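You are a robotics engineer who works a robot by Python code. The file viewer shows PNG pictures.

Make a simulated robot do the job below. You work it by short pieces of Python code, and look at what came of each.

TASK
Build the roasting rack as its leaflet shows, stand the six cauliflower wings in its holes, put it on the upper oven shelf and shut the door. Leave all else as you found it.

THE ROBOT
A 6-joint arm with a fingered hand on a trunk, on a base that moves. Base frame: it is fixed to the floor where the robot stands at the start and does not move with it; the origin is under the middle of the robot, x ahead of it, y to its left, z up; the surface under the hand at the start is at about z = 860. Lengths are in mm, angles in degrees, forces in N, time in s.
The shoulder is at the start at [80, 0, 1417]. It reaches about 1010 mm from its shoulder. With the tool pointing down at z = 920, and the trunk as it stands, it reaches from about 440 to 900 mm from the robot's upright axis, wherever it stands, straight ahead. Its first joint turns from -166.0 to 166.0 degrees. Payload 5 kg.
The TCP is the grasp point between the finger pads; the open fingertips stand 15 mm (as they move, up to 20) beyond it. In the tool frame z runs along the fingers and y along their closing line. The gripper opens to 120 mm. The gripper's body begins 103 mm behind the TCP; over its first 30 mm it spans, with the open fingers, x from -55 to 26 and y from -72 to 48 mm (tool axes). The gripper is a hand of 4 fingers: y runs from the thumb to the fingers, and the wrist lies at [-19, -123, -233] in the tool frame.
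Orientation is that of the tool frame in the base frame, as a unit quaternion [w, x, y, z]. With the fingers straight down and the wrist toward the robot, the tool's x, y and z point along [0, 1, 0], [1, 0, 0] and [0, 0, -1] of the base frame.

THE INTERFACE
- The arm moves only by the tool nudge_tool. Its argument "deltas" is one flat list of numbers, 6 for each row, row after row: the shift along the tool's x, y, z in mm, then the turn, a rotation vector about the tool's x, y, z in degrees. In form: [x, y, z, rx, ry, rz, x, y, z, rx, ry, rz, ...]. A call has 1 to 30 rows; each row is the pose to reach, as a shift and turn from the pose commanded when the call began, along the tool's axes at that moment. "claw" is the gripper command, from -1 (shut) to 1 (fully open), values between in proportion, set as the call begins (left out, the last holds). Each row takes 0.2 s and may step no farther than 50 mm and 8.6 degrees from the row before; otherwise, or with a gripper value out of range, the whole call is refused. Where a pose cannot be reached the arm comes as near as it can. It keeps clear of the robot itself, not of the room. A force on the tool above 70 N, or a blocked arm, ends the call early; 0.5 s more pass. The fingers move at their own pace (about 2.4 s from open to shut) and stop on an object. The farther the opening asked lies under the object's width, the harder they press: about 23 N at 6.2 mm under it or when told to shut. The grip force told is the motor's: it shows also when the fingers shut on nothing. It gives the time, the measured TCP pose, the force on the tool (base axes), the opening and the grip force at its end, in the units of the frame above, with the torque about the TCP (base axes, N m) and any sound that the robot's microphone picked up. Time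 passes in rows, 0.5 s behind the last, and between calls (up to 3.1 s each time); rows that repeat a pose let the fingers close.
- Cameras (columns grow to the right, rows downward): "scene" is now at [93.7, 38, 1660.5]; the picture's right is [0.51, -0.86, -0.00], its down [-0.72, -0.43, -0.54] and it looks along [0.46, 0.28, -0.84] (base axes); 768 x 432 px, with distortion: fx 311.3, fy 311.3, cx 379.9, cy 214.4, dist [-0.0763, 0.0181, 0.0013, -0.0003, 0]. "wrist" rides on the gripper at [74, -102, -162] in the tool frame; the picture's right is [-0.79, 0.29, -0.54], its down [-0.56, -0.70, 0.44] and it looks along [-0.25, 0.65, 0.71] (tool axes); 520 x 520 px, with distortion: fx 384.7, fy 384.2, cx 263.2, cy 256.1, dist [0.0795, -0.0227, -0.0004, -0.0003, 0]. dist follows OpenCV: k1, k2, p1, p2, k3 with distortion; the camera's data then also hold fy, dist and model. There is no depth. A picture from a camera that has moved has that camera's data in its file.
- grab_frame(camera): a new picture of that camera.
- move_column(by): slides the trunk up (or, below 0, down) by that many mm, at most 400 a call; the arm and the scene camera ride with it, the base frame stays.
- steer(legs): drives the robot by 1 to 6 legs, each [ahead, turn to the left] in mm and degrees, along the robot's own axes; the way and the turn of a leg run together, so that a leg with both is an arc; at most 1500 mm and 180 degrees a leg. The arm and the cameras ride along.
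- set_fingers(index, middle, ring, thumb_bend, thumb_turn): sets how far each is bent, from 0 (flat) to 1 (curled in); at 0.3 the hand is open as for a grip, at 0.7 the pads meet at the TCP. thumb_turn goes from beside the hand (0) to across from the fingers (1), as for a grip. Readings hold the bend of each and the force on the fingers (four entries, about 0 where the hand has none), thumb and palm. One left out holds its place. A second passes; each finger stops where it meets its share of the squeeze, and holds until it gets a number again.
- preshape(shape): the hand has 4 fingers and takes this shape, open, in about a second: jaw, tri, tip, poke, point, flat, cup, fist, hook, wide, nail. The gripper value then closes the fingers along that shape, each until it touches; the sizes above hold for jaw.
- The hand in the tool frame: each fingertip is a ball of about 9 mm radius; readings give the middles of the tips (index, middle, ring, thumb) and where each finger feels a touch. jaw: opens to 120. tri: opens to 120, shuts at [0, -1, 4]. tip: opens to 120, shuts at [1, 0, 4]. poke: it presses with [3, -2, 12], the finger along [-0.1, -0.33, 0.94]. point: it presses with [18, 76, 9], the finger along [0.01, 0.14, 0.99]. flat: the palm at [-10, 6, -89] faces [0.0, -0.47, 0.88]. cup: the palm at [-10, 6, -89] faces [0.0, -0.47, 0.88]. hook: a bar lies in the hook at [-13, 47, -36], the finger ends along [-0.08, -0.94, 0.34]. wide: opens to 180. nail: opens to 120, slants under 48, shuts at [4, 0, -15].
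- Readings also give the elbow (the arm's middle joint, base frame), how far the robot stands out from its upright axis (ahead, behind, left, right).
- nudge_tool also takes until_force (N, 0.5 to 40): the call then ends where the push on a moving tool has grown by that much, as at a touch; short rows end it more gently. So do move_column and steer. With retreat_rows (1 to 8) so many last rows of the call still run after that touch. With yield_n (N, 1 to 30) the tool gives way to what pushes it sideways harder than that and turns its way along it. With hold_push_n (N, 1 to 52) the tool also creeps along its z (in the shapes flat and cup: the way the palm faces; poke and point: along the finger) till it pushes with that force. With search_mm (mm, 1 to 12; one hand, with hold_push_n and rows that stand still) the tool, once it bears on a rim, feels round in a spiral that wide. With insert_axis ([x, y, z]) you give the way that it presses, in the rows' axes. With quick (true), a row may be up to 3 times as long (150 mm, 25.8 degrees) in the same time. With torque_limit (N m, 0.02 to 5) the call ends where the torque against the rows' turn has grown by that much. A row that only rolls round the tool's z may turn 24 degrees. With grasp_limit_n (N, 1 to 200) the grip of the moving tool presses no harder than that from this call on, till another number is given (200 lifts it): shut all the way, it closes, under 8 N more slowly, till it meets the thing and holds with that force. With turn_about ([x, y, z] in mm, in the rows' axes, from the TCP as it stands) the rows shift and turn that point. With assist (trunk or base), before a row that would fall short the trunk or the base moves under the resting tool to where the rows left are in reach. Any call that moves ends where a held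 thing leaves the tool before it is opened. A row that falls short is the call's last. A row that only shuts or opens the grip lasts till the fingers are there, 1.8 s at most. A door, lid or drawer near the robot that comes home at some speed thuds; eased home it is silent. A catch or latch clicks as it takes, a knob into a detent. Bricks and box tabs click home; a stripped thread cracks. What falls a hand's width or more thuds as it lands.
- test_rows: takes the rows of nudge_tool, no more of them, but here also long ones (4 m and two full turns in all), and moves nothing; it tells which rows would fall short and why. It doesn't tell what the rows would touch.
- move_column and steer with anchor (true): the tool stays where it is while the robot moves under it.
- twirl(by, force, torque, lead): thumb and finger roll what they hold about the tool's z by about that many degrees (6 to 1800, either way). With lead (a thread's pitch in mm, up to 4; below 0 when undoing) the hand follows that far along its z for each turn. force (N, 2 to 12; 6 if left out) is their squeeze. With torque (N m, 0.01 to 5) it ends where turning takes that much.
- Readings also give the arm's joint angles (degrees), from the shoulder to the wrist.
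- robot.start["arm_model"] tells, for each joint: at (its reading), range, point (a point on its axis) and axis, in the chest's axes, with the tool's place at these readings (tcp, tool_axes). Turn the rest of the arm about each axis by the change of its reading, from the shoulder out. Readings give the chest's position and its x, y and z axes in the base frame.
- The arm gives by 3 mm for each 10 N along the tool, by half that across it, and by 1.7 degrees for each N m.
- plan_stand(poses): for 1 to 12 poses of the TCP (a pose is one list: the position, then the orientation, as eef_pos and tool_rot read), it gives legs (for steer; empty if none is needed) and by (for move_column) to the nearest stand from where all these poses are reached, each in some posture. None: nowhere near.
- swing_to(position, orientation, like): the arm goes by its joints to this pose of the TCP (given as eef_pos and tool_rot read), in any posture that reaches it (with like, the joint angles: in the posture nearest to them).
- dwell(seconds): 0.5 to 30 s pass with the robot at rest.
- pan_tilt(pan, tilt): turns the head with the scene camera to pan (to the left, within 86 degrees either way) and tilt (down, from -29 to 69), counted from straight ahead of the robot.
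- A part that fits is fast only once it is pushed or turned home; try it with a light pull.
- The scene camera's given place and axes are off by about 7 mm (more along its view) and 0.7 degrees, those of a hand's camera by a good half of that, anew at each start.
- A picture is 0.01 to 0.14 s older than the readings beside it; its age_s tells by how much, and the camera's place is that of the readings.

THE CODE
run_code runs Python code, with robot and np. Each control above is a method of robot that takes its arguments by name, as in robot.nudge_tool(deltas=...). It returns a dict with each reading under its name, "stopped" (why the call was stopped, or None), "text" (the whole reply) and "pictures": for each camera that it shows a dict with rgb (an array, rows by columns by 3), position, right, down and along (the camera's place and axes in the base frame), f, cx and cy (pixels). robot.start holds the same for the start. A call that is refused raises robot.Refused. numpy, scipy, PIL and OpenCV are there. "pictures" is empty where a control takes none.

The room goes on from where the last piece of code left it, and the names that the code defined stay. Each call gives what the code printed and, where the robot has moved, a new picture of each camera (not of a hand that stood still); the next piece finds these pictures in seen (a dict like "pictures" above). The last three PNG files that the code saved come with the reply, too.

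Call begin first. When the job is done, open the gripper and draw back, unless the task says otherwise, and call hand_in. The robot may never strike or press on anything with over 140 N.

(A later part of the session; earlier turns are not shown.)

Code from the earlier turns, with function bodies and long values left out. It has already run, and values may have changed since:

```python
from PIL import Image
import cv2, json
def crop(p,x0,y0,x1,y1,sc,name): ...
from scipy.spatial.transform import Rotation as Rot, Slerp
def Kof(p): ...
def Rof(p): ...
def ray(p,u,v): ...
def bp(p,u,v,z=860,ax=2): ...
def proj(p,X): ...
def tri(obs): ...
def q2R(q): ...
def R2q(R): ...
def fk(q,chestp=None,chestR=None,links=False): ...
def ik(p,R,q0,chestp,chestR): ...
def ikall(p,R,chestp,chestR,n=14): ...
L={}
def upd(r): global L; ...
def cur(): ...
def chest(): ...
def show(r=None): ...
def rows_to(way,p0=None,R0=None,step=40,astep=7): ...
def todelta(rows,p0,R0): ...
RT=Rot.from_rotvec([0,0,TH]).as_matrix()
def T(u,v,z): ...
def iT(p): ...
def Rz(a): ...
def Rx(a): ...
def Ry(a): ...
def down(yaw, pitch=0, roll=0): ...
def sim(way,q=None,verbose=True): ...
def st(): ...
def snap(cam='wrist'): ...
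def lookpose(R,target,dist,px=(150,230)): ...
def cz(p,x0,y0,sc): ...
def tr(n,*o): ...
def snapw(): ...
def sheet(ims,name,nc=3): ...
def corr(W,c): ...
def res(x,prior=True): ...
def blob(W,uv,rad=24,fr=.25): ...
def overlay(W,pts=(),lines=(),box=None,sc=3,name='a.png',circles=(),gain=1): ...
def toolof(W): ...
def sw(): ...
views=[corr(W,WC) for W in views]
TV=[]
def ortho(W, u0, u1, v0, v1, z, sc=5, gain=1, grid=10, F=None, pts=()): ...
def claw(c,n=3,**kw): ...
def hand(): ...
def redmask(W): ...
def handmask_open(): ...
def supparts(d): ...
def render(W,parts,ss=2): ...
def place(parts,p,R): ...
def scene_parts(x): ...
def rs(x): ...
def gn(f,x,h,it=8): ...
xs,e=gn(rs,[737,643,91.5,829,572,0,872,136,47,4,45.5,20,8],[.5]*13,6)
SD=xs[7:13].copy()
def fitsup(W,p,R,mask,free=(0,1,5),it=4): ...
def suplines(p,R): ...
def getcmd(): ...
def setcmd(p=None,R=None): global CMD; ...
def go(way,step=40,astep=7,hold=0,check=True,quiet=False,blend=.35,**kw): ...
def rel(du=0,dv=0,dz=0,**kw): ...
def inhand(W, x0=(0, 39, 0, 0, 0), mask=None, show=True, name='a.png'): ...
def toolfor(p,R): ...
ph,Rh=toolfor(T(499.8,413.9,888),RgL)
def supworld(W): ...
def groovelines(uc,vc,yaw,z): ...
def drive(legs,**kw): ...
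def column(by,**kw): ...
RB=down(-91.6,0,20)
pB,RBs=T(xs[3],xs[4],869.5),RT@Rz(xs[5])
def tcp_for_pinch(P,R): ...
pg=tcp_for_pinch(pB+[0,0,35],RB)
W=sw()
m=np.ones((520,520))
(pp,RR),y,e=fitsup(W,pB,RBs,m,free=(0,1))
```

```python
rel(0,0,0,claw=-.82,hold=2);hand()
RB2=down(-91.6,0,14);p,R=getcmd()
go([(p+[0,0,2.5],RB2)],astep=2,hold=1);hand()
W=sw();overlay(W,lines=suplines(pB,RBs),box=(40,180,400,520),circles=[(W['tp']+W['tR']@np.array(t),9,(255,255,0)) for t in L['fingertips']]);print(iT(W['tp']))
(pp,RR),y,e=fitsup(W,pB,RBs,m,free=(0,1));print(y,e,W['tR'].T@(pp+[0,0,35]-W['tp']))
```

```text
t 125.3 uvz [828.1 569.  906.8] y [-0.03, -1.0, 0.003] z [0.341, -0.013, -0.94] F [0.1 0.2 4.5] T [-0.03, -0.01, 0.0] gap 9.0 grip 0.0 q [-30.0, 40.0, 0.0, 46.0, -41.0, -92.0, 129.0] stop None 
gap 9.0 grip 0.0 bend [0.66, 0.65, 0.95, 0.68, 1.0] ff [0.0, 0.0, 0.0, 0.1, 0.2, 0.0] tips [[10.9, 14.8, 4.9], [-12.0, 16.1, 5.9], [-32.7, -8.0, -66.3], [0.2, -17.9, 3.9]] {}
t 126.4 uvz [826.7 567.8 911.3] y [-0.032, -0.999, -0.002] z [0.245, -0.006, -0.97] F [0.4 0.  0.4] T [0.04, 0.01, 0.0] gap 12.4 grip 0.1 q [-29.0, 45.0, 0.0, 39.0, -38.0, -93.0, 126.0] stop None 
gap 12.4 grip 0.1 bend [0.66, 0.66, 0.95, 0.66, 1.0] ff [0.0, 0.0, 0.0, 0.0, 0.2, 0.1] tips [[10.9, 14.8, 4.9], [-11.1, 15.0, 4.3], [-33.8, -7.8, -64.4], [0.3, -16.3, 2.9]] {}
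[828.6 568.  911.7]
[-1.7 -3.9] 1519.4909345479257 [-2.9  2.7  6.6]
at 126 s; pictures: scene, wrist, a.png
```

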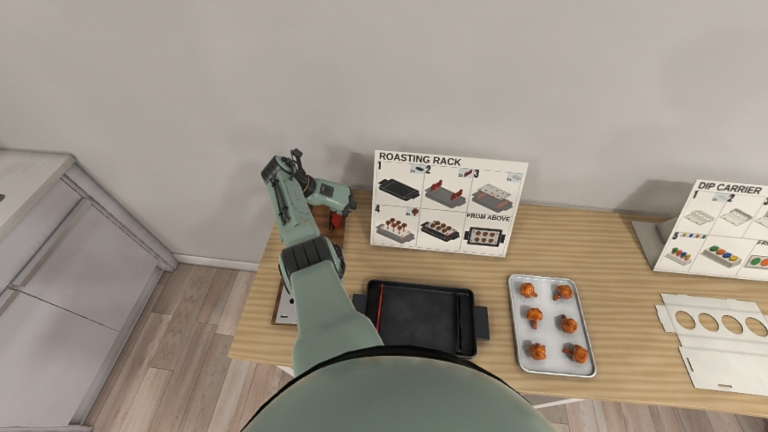

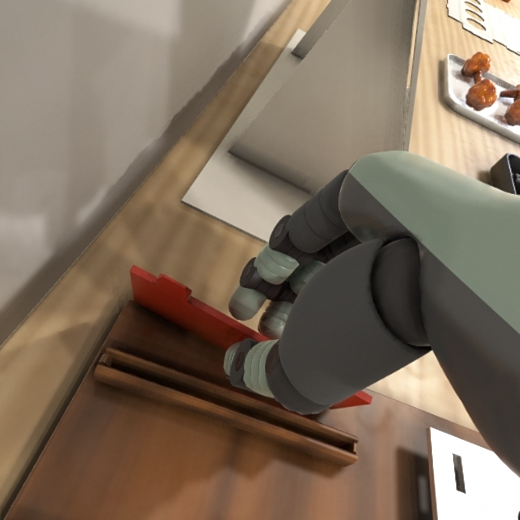

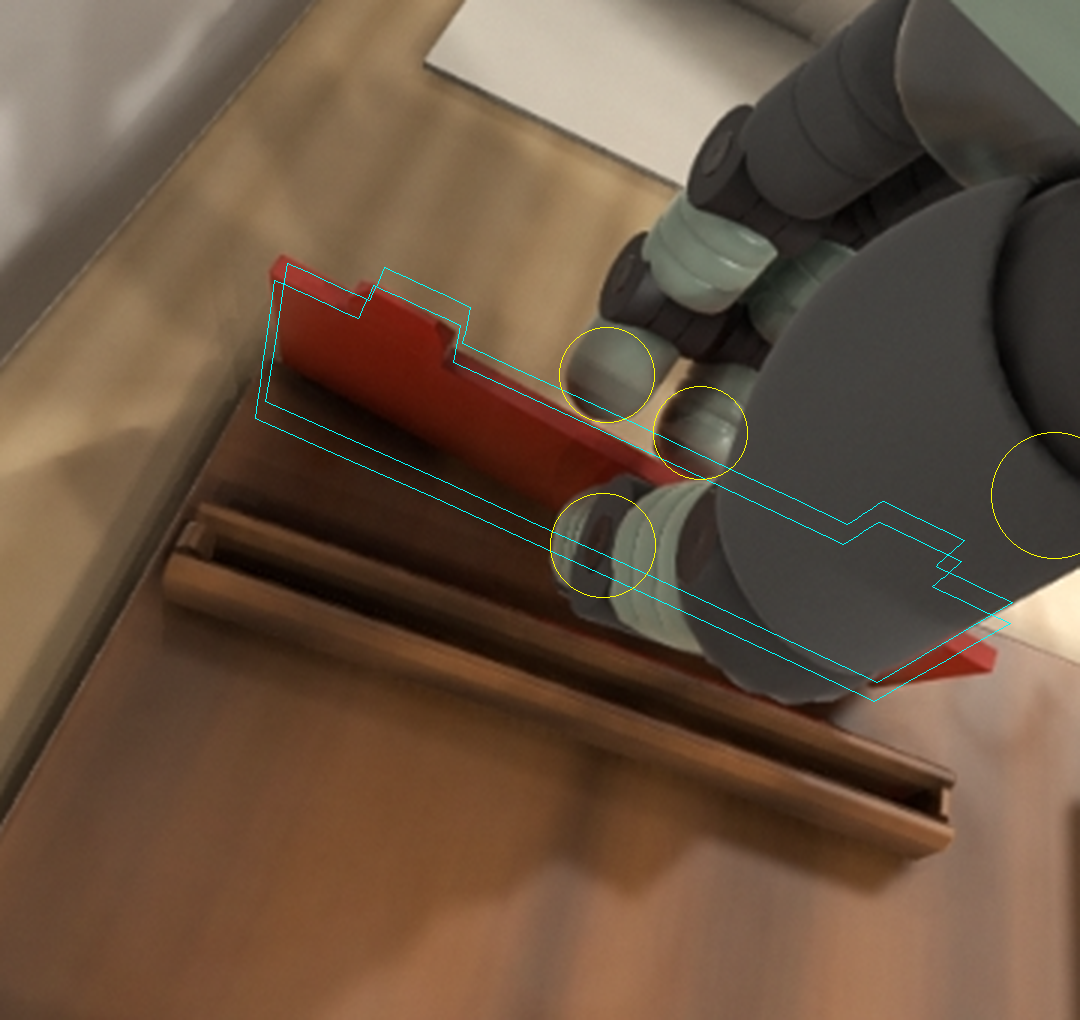

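```python
mk=np.zeros((520,520),np.uint8)
cv2.fillPoly(mk,[np.array([(520,190),(400,146),(355,152),(275,222),(228,295),(228,315),(258,337),(222,348),(222,372),(245,394),(275,402),(300,416),(325,412),(360,390),(430,352),(520,490)])],1)
cv2.fillPoly(mk,[np.array([(430,40),(520,40),(520,160),(430,160)])],1)
def redmask(W):
    f=W['rgb'].astype(float)+3;r,g,b=f[...,0],f[...,1],f[...,2]
    x=(r-g)/(r+g+b)-1.6*np.maximum(g-b,0)/(r+g+b)
    return np.clip((x-.12)/.14,0,1)*(r>28)
def fit2(W,p,R,mask,free,y0,it=8):
    rm=redmask(W);pr=supparts(SD)
    def pose(y):
        x=np.zeros(6);x[list(free)]=y;return p+R@x[:3],R@Rz(x[5])@Ry(x[4])@Rx(x[3])
    f=lambda y:cv2.GaussianBlur((render(W,place(pr,*pose(y)))-rm)*mask,(0,0),1.5).ravel()
    y,e=gn(f,y0,[.6]*len(free),it);return pose(y),y,e
(pp,RR),y,e=fit2(W,pB,RBs,1-mk,(0,1,3,5),[0,-8,-15,-5]);print(y,e,W['tR'].T@(pp+RR@[0,0,35]-W['tp']),W['tR'].T@RR[:,1]*57)
overlay(W,lines=suplines(pp,RR),box=(80,220,400,480),sc=4,gain=1.6);
```

```text
[  0.5  -8.4 -13.8  -4.2] 76.45105113243123 [-0.4 -1.1  8.3] [  0.4 -55.2  14.1]
at 126 s; pictures: a.png
```

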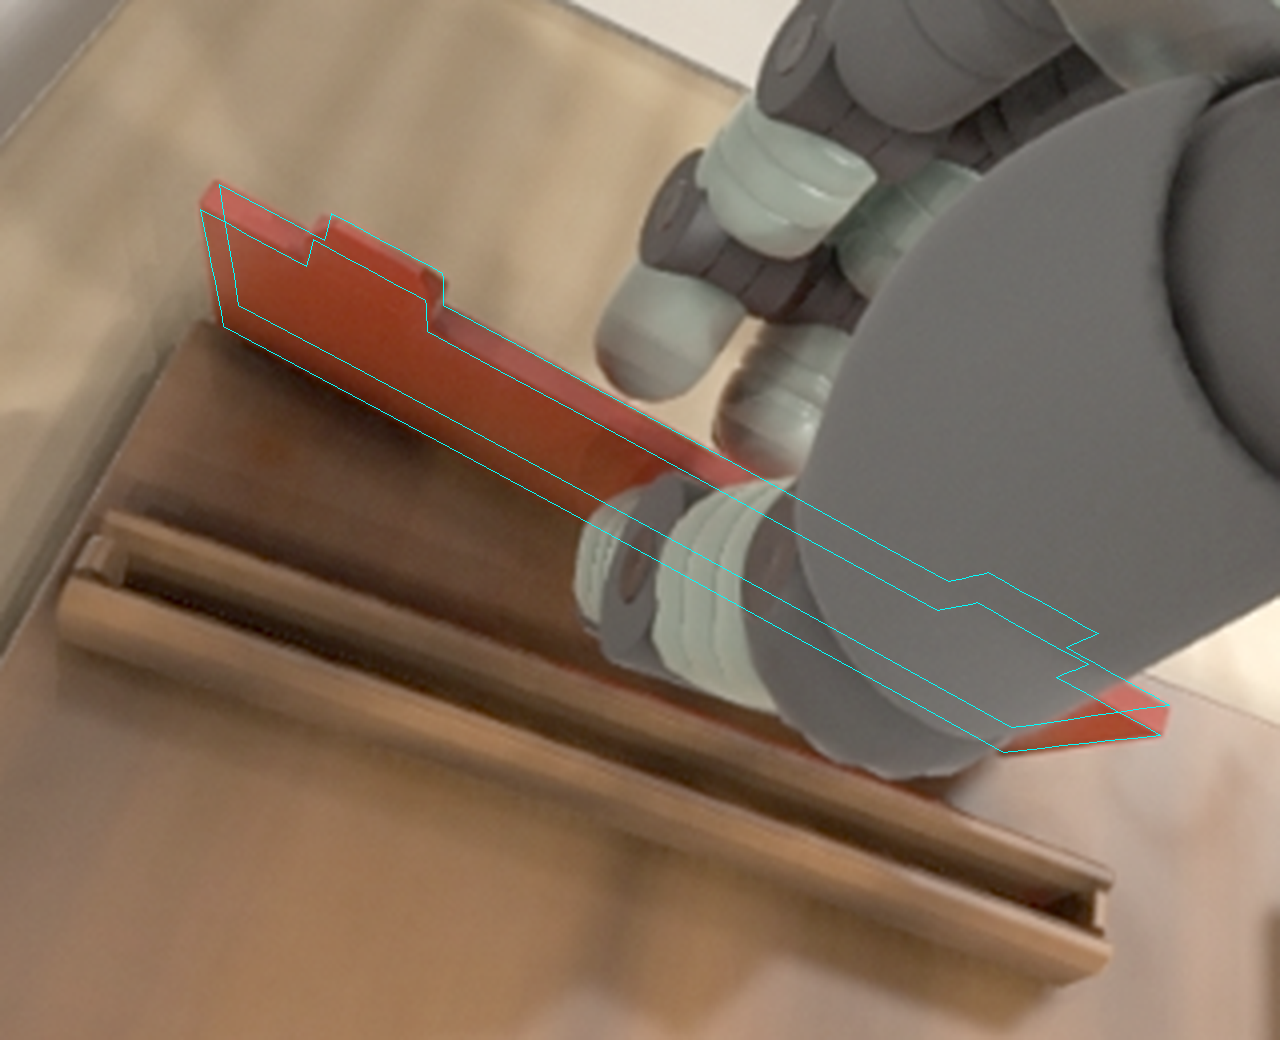

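```python
p,R=getcmd()
go([(p+T(0,-6,-1),down(-93.5,0,14))],step=2,hold=1);hand()
claw(-1,6,grasp_limit_n=15);hand();st()
rel(0,0,30,step=6);hand()
W=sw();hp,hR=inhand(W,(0,40,0,-14,0))
```

```text
t 127.5 uvz [827.8 562.6 910. ] y [-0.057, -0.998, 0.003] z [0.238, -0.016, -0.971] F [ 0.6 -0.4 -0.4] T [-0.01, -0.03, 0.0] gap 12.5 grip 0.0 q [-28.0, 46.0, 0.0, 38.0, -38.0, -94.0, 127.0] stop None 
gap 12.5 grip 0.0 bend [0.66, 0.66, 0.95, 0.66, 1.0] ff [0.1, 0.0, 0.1, 0.0, 0.0, 0.0] tips [[10.9, 14.8, 4.9], [-11.1, 15.0, 4.3], [-33.8, -7.8, -64.4], [0.3, -16.3, 2.9]] {}
gap 1.6 grip 15.0 bend [0.7, 0.7, 1.0, 0.69, 1.0] ff [6.3, 6.1, 0.0, 0.1, 12.3, 0.0] tips [[11.3, 7.5, 4.9], [-11.8, 7.9, 4.1], [-32.9, -5.9, -77.3], [-0.1, -10.0, 3.1]] {'touch': [[11.2, 2.6, 4.2], [-10.8, 1.0, 3.4], None, [-0.1, -1.8, 2.9]]}
t 129.4 uvz [827.9 562.7 909.6] y [-0.059, -0.998, 0.002] z [0.238, -0.016, -0.971] F [ 0.1 -0.1 -0.1] T [0.01, 0.02, -0.02] gap 1.6 grip 15.0 q [-28.0, 46.0, 0.0, 38.0, -38.0, -94.0, 128.0] stop None {'touch': [[11.2, 2.6, 4.2], [-10.8, 1.0, 3.4], None, [-0.1, -1.8, 2.9]]}
t 130.9 uvz [827.4 563.5 939.8] y [-0.056, -0.998, -0.001] z [0.236, -0.012, -0.972] F [ 0.1 -0.1 -0.6] T [-0.0, -0.01, 0.01] gap 1.6 grip 15.6 q [-28.0, 44.0, 0.0, 46.0, -38.0, -99.0, 124.0] stop None {'touch': [[10.9, 1.7, 3.8], [-10.8, 1.6, 3.8], None, [0.1, -2.7, 2.8]]}
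gap 1.6 grip 15.6 bend [0.7, 0.7, 1.0, 0.69, 1.0] ff [6.2, 6.1, 0.1, 0.0, 12.3, 0.1] tips [[11.3, 7.5, 4.9], [-11.8, 7.9, 4.1], [-32.9, -5.9, -77.3], [-0.1, -10.0, 3.1]] {'touch': [[10.9, 1.7, 3.8], [-10.8, 1.6, 3.8], None, [0.1, -2.7, 2.8]]}
inhand [0.68, 40.27, 2.22, -14.63, -0.34, 0.67] 29.7 base [-8.5 -0.7 39.2]
at 131 s; pictures: scene, wrist, a.png
```

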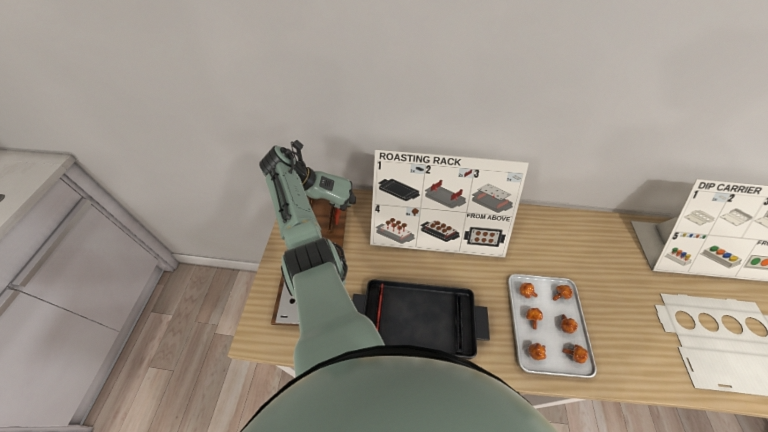

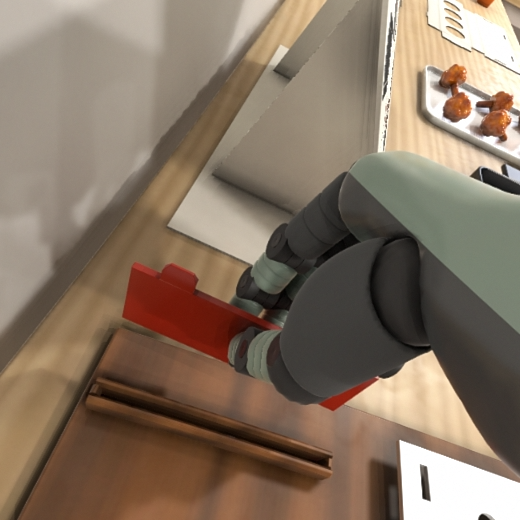

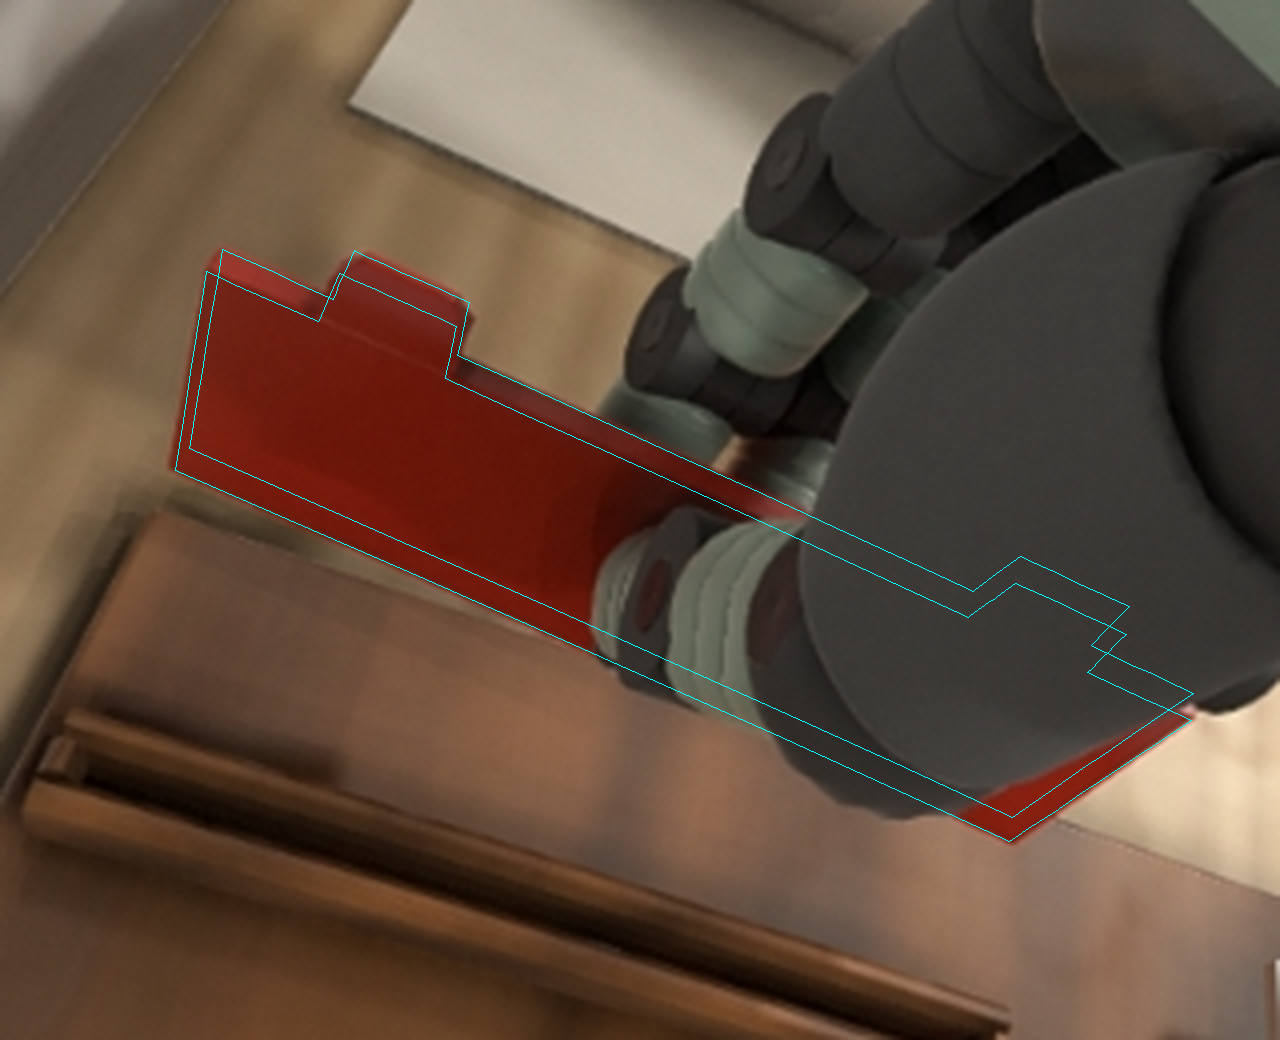

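```python
p,R=getcmd()
go([(T(815,585,1000),R),(T(700,585,1000),R)],quiet=True)
drive([[-120,0]])
RgR=RT@Rz(-1.35)
ph,Rh=toolfor(T(493,198.9,915),RgR)
go([(T(520,450,1000),Rh),(T(495,200,1000),Rh),(ph,Rh)],hold=1)
W=sw();G2=W;hp,hR=inhand(W,(.7,40,2.2,-14.6,-.3),show=False)
overlay(W,lines=groovelines(493,198.9,-1.35,885),box=(40,200,400,500),sc=3.5,gain=2)
sheet([ortho(V,400,590,175,225,885,6,2.2) for V in (TV[2],TV[3],G2)],'b.png',3)
```

```text
sim err 32.7 qend [ -36.2   26.2    0.    83.8  -42.9 -115.   115.5] min elbow/wrist z [1119.9 1191.6] n 5
Traceback (most recent call last):
  File "code35", line 3, in <module>
    go([(T(815,585,1000),R),(T(700,585,1000),R)],quiet=True)
    ~~^^^^^^^^^^^^^^^^^^^^^^^^^^^^^^^^^^^^^^^^^^^^^^^^^^^^^^
  File "code20", line 11, in go
    if e>3: sim(way); raise Exception('unreachable')
                      ^^^^^^^^^^^^^^^^^^^^^^^^^^^^^^
Exception: unreachable
at 131 s; pictures: none, as the robot has not moved
```

```python
column(50)
drive([[-120,0]])
RgR=RT@Rz(-1.35)
ph,Rh=toolfor(T(493,198.9,915),RgR)
go([(T(560,520,990),down(-70,0,14)),(T(495,200,990),Rh),(ph,Rh)],hold=1)
W=sw();G2=W;hp,hR=inhand(W,(.7,40,2.2,-14.6,-.3),show=False)
overlay(W,lines=groovelines(493,198.9,-1.35,885),box=(40,200,400,500),sc=3.5,gain=2)
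sheet([ortho(V,400,590,175,225,885,6,2.2) for V in (TV[2],TV[3],G2)],'b.png',3)
```

```text
chest z 1516.5 None
base uv [-13.2 379.2] head 0.1 None
t 137.2 uvz [490.3 199.  954.8] y [-0.033, -0.999, 0.037] z [0.253, -0.044, -0.966] F [-0.2 -0.1 -0.3] T [0.01, 0.02, 0.01] gap 1.6 grip 14.9 q [8.0, -3.0, 0.0, 110.0, -37.0, -88.0, 84.0] stop None {'touch': [[11.1, 2.2, 3.8], [-10.7, 1.5, 3.1], None, [0.1, -1.8, 3.1]]}
inhand [1.07, 40.7, 3.49, -14.01, -0.98, 0.92] 83.7 base [-7.9 -1.2 39.8]
at 137 s; pictures: scene, wrist, a.png, b.png
```

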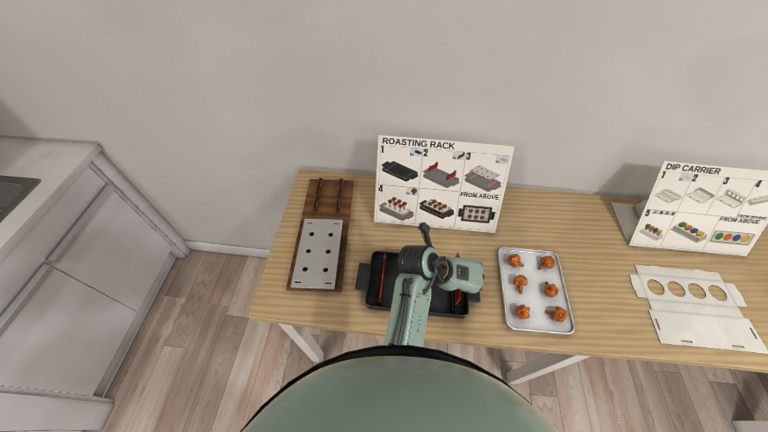

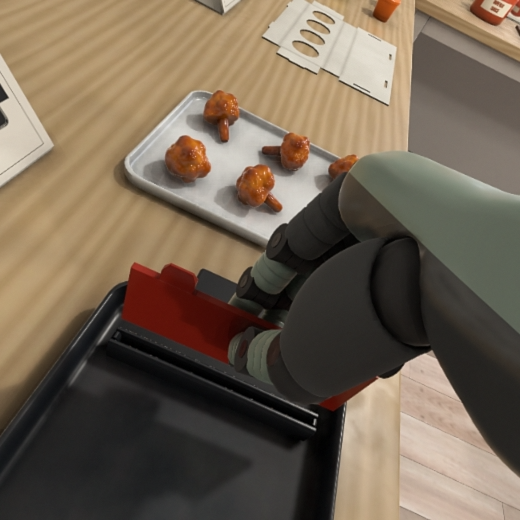

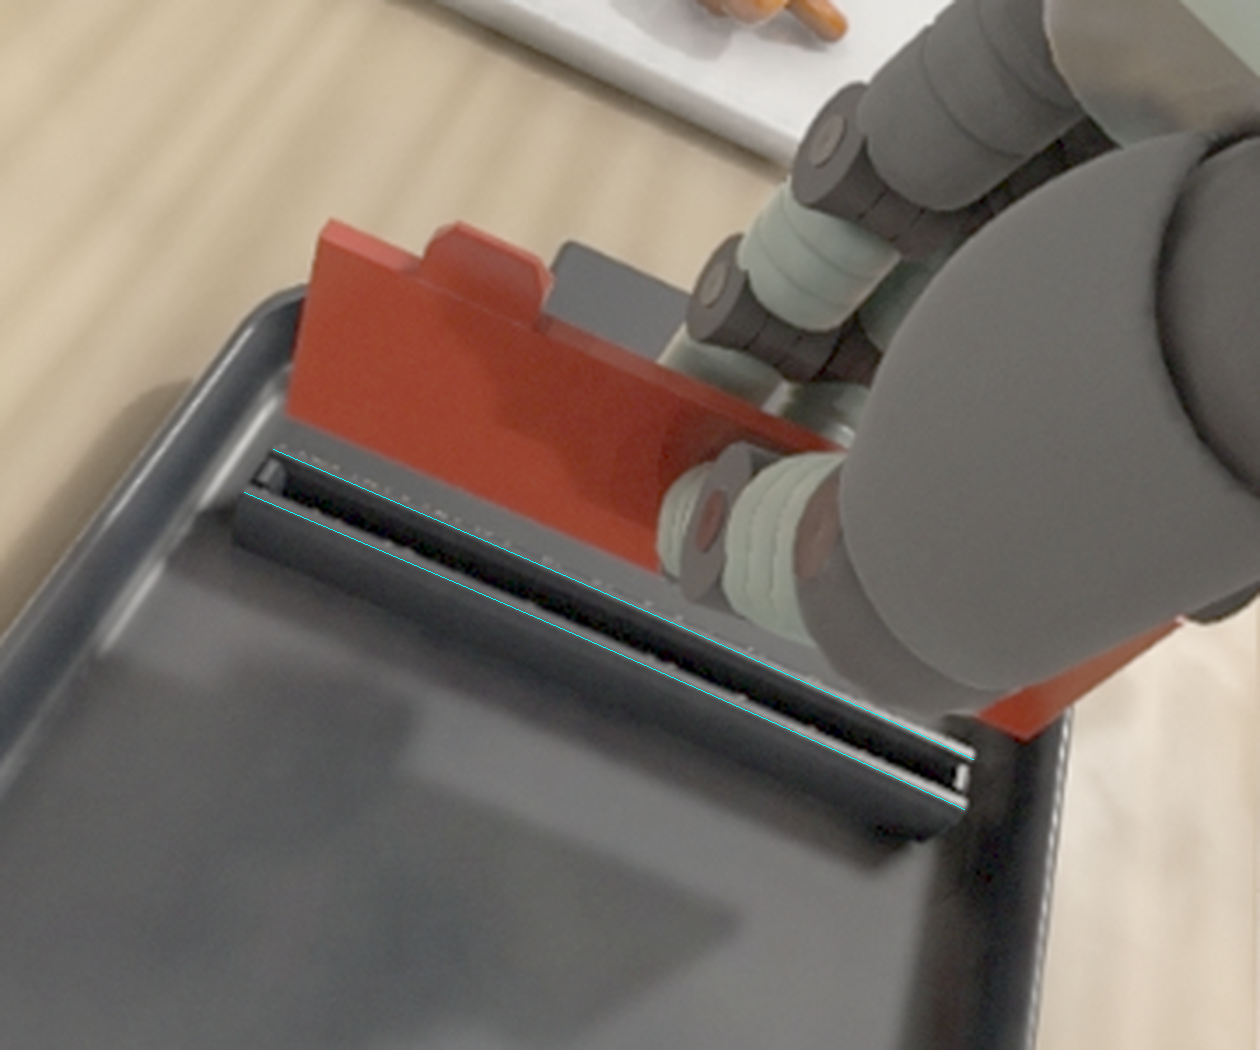

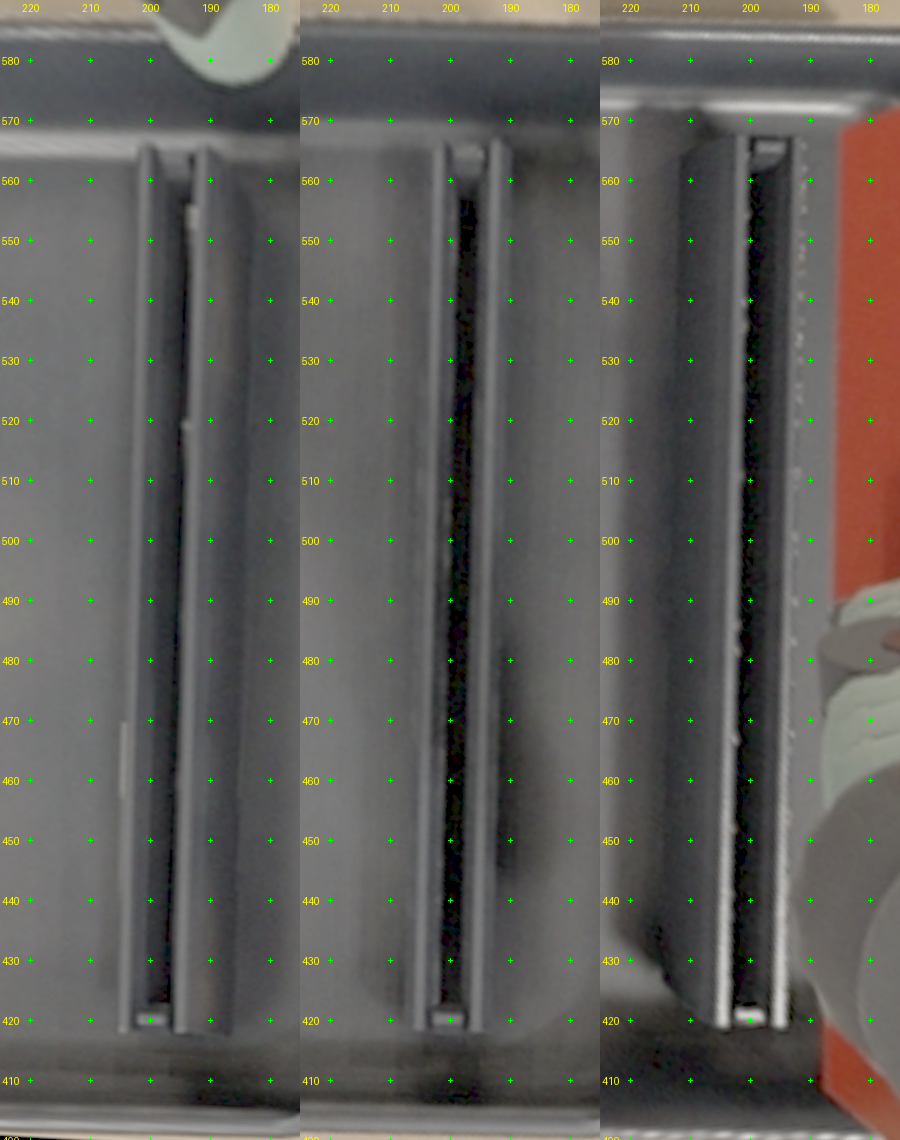

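```python
hp,hR=inhand(W,(.9,40.3,2.8,-14.4,-.6),show=False)
ph,Rh=toolfor(T(493,198.6,888),RgR)
go([(ph,Rh)],step=10,hold=1)
W=sw();hp,hR=inhand(W,(.9,40.3,2.8,-14.4,-.6),show=False)
p,R=supworld(W);print(iT(p),Rot.from_matrix(RgR.T@R).as_rotvec(degrees=True))
overlay(W,lines=groovelines(493,198.6,-1.35,885),box=(70,220,390,470),sc=4,gain=2);
```

```text
inhand [1.06, 40.66, 3.49, -13.99, -1.0, 0.9] 83.8 base [-7.8 -1.3 39.8]
t 138.2 uvz [490.3 200.7 929.3] y [-0.049, -0.997, 0.056] z [0.243, -0.067, -0.968] F [ 1.6 -0.  -0.9] T [-0.03, 0.01, -0.03] gap 1.6 grip 14.9 q [7.0, -3.0, 0.0, 106.0, -39.0, -85.0, 88.0] stop None {'touch': [[10.4, 2.0, 3.9], [-11.5, 1.5, 3.0], None, [-0.5, -2.6, 2.2]]}
inhand [1.03, 38.71, 3.92, -14.56, -0.7, -0.04] 137.8 base [-7.7 -2.4 37.8]
[492.5 200.3 890.6] [ 0.7  0.1 -0.3]
at 138 s; pictures: scene, wrist, a.png
```

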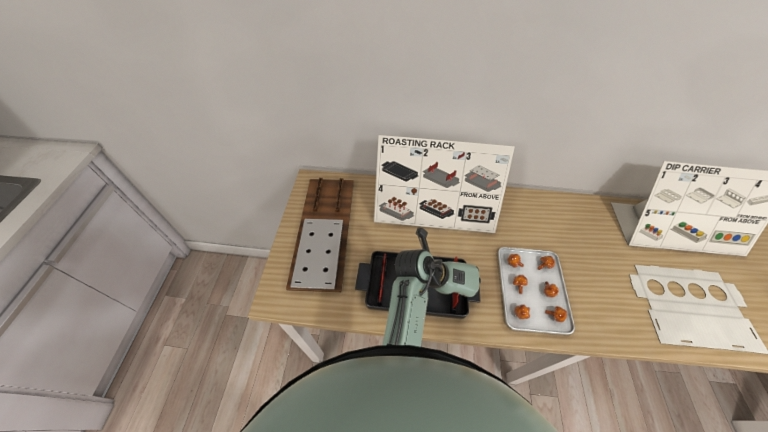

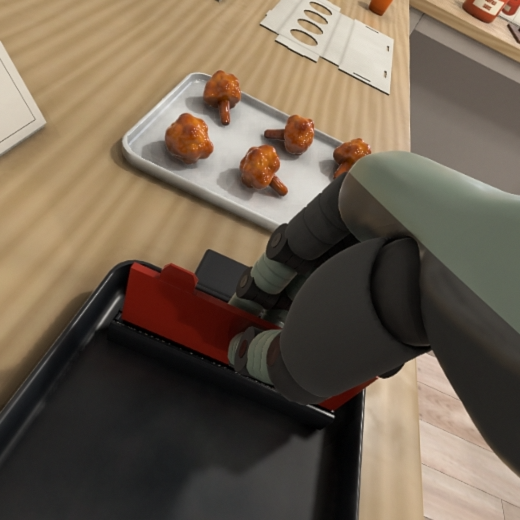

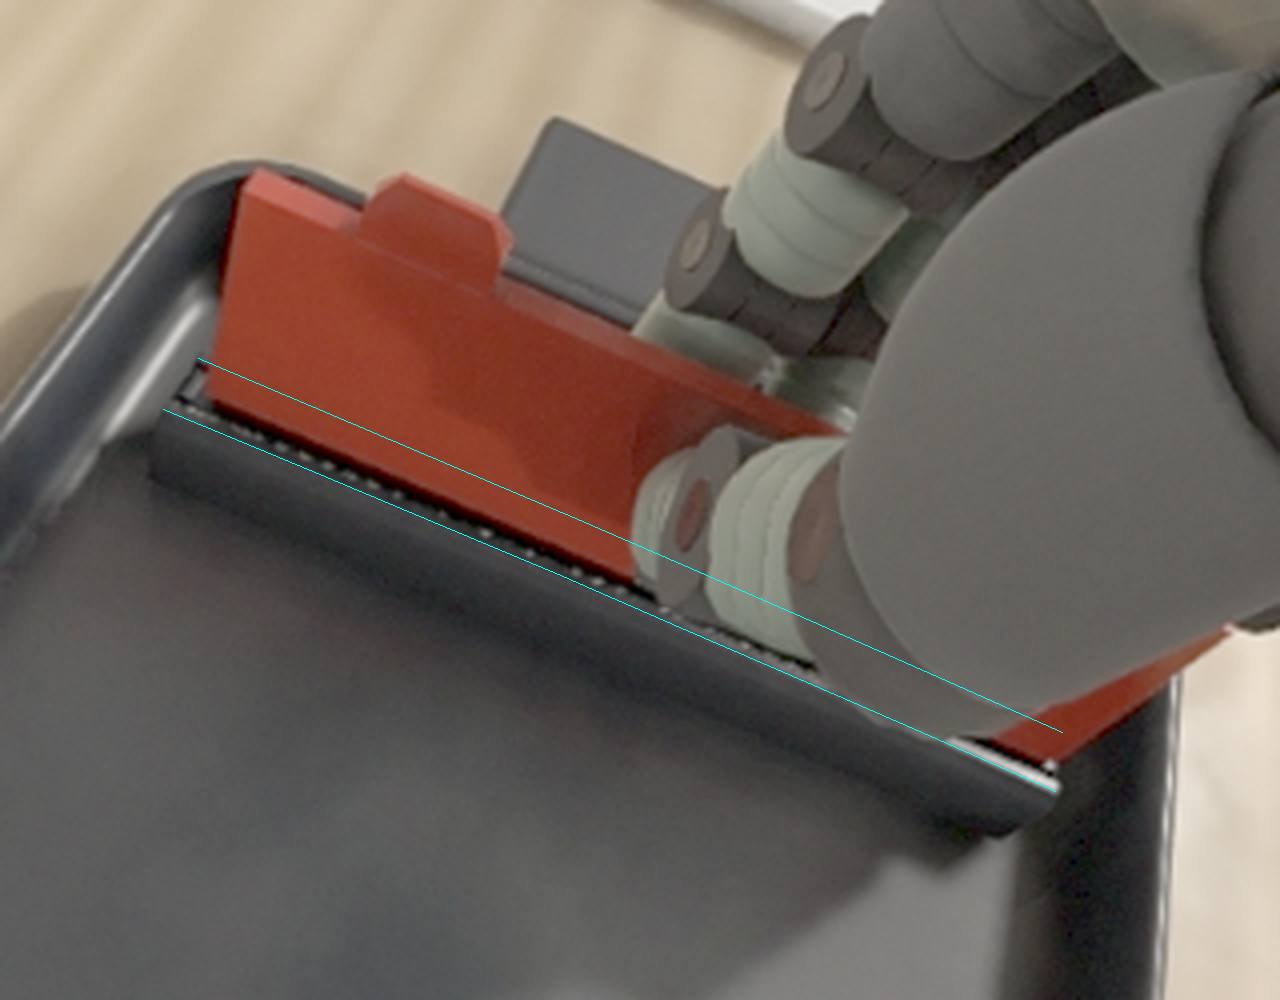

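```python
p,R=getcmd()
go([(p+T(.3,-1.2,-2),R),(p+T(.3,-1.2,-29),R)],step=2,until_force=5)
W=sw();hand();overlay(W,box=(70,220,390,470),sc=4,gain=2);print(iT(supworld(W)[0]))
```

```text
t 142.1 uvz [491.6 198.2 904. ] y [-0.049, -0.997, 0.056] z [0.245, -0.067, -0.967] F [ 0.1 -0.8  1.4] T [-0.01, -0.01, 0.06] gap 1.6 grip 14.8 q [7.0, -4.0, 0.0, 102.0, -39.0, -82.0, 90.0] stop stopped in row 16: the force on the tool changed by as much as was asked; the commanded pose now lies on the row's line, as far along as the tool got {'touch': [[10.6, 1.4, 3.8], [-11.1, 2.3, 3.9], None, [0.6, -2.7, 2.8]], 'stopped in row 16': "the force on the tool changed by as much as was asked; the commanded pose now lies on the row's line, as far along as the tool got"}
gap 1.6 grip 14.8 bend [0.7, 0.7, 1.0, 0.69, 1.0] ff [6.3, 6.7, 0.0, 0.0, 12.6, 0.1] tips [[11.3, 7.5, 4.9], [-11.8, 7.9, 4.1], [-32.9, -5.9, -77.3], [-0.1, -10.0, 3.1]] {'touch': [[10.6, 1.4, 3.8], [-11.1, 2.3, 3.9], None, [0.6, -2.7, 2.8]]}
[493.3 198.3 865.5]
at 142 s; pictures: scene, wrist, a.png
```

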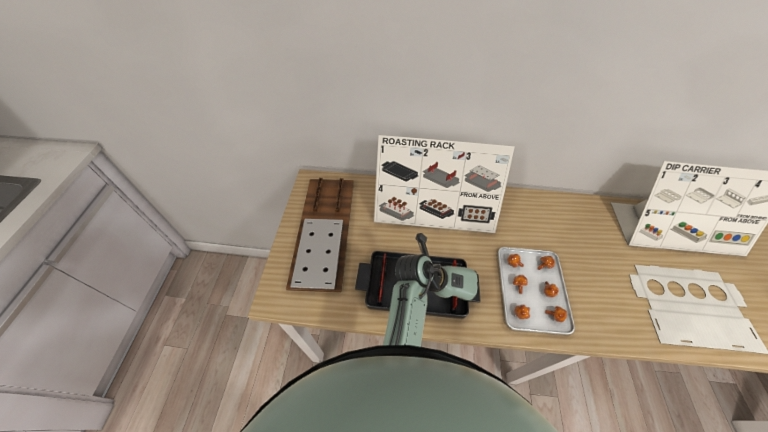

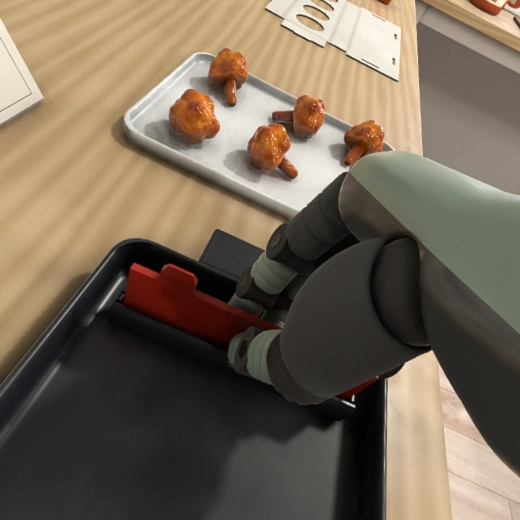

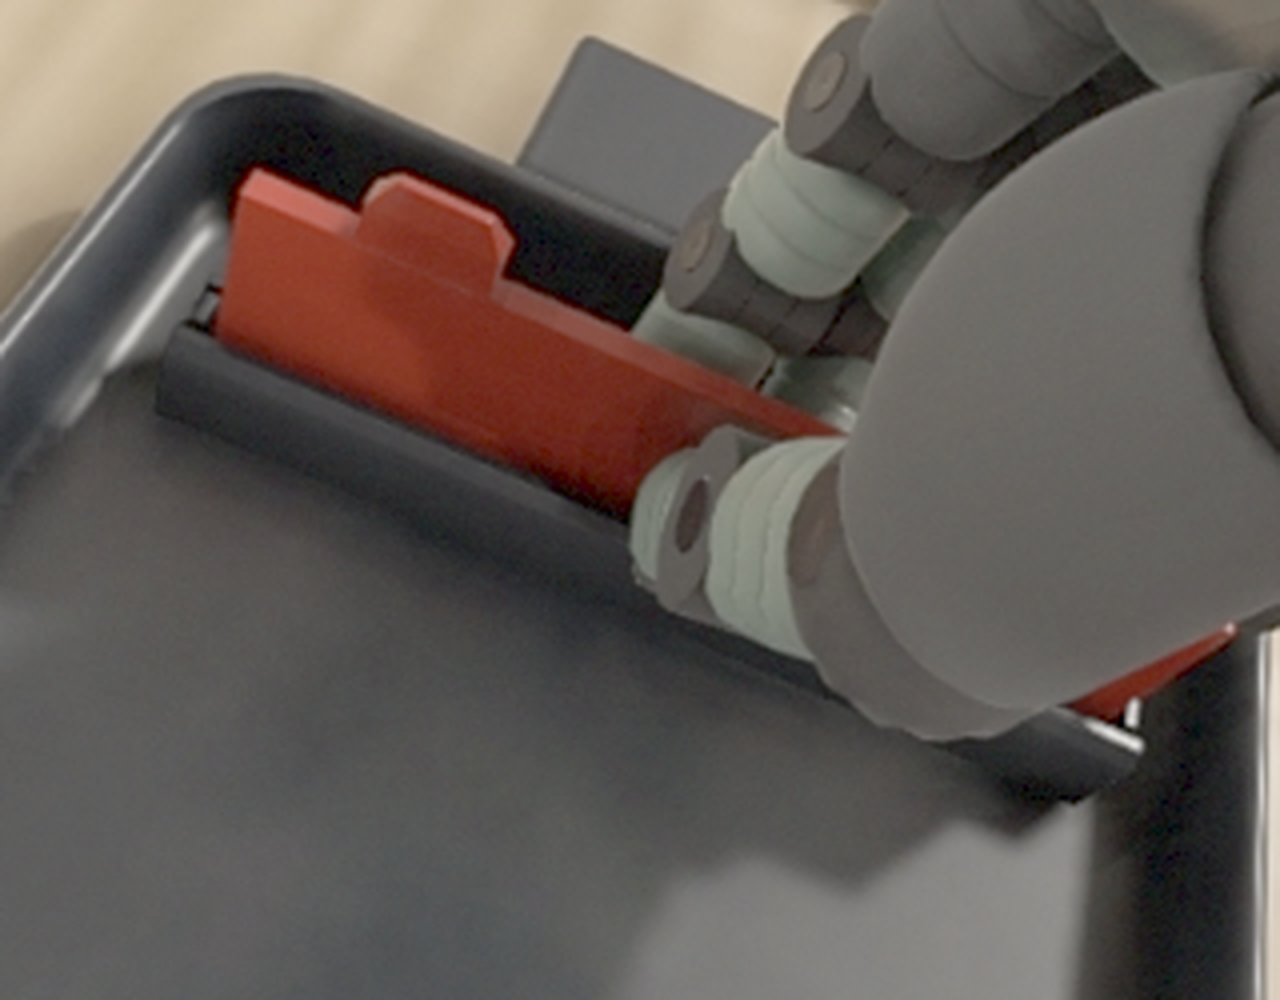

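```python
rel(0,0,-3,step=1,until_force=6,quiet=True)
rel(0,0,0,hold=3,claw=-.5,quiet=True)
rel(0,0,70,step=20)
go([(T(490,230,1010),down(-40,-5))],quiet=True)
SV=[]
for tgt,yaw,pit,dist,px in [((495,300,910),-30,-10,330,(150,250)),((495,300,910),10,-15,330,(150,250)),((495,300,910),55,-10,330,(150,250))]:
    R=down(yaw,pit,0);p=lookpose(R,T(*tgt),dist,px);print(iT(p))
    try:
        go([(p,R)],hold=1,quiet=True);SV.append(sw())
    except Exception as e: print(e)
sheet(SV,'a.png')
go([(T(540,420,1030),down(70,0))],quiet=True)
upd(robot.preshape(shape='wide'));hand()
for c in (.8,.6,.45,.35):
    claw(c,3);print(c,end=' ');hand()
```

```text
t 147.2 uvz [490.8 199.1 970.7] y [-0.049, -0.998, 0.05] z [0.246, -0.061, -0.967] F [-0.4 -0.7  0.1] T [0.0, 0.02, 0.0] gap 31.4 grip 0.1 q [7.0, -2.0, 0.0, 112.0, -39.0, -91.0, 83.0] stop None 
[ 407.3  269.9 1035.5]
[ 458.1  222.5 1040.4]
[ 517.3  210.  1035.5]
gap 174.0 grip 0.0 bend [0.16, 0.16, 0.18, 0.0, 1.0] ff [0.1, 0.0, 0.0, 0.0, 0.1, 0.1] tips [[7.8, 96.3, -16.8], [-13.6, 97.7, -17.8], [-37.6, 90.7, -18.7], [-1.3, -98.9, -16.8]] {}
0.8 gap 162.0 grip 0.0 bend [0.2, 0.2, 0.18, 0.0, 1.0] ff [0.0, 0.1, 0.1, 0.1, 0.0, 0.0] tips [[7.7, 89.7, -10.2], [-14.1, 89.9, -9.9], [-36.0, 91.0, -14.8], [-0.5, -91.9, -11.4]] {}
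0.6 gap 143.5 grip 0.1 bend [0.25, 0.25, 0.24, 0.0, 1.0] ff [0.0, 0.0, 0.0, 0.0, 0.0, 0.1] tips [[8.3, 80.9, -3.5], [-14.9, 80.9, -3.1], [-35.2, 82.5, -7.1], [0.2, -81.8, -3.5]] {}
0.45 gap 131.7 grip 0.1 bend [0.29, 0.28, 0.27, 0.37, 0.97] ff [0.1, 0.0, 0.0, 0.0, 0.0, 0.1] tips [[8.1, 73.2, 1.6], [-13.8, 74.5, 0.7], [-35.6, 74.2, -2.9], [0.9, -75.2, -1.2]] {}
0.35 gap 118.8 grip 0.0 bend [0.29, 0.3, 0.3, 0.25, 0.97] ff [0.1, 0.1, 0.0, 0.0, 0.0, 0.1] tips [[8.2, 70.0, 4.3], [-14.2, 69.5, 4.7], [-35.0, 70.3, -2.2], [0.2, -71.0, 1.7]] {}
at 163 s; pictures: scene, wrist, a.png
```

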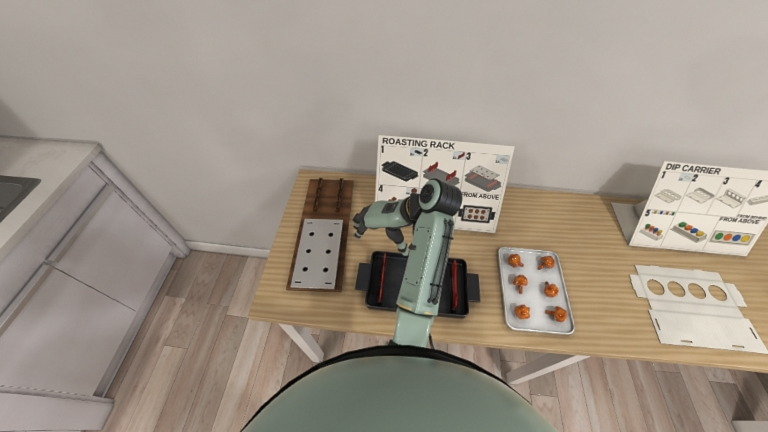

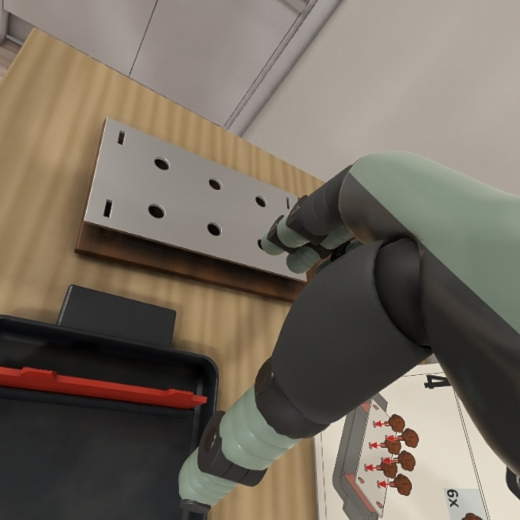

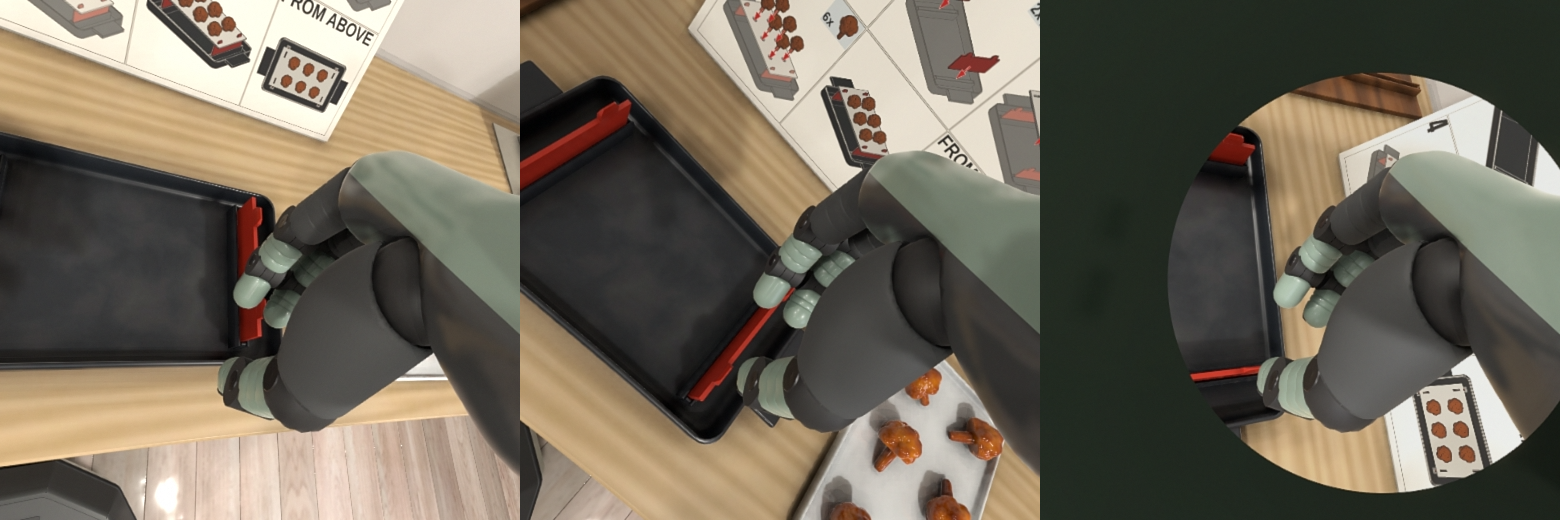

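```python
def frameF(p,R):
    return lambda U,V:np.stack([U,V,np.zeros_like(U)],-1)@R.T+p
pP,RP=T(575.4,624.7,886),RT@Rz(2.95)
sheet([ortho(V,-135,135,-80,80,0,3.2,1,10,F=frameF(pP,RP)) for V in (views[2],views[10],views[5])],'a.png',3)
W=sw()
sheet([ortho(V,410,590,170,230,925,5,1.5,10) for V in SV[:2]]+[ortho(V,410,590,385,445,925,5,1.5,10) for V in (SV[1],W)],'b.png',4)
```

```text
at 163 s; pictures: a.png, b.png
```

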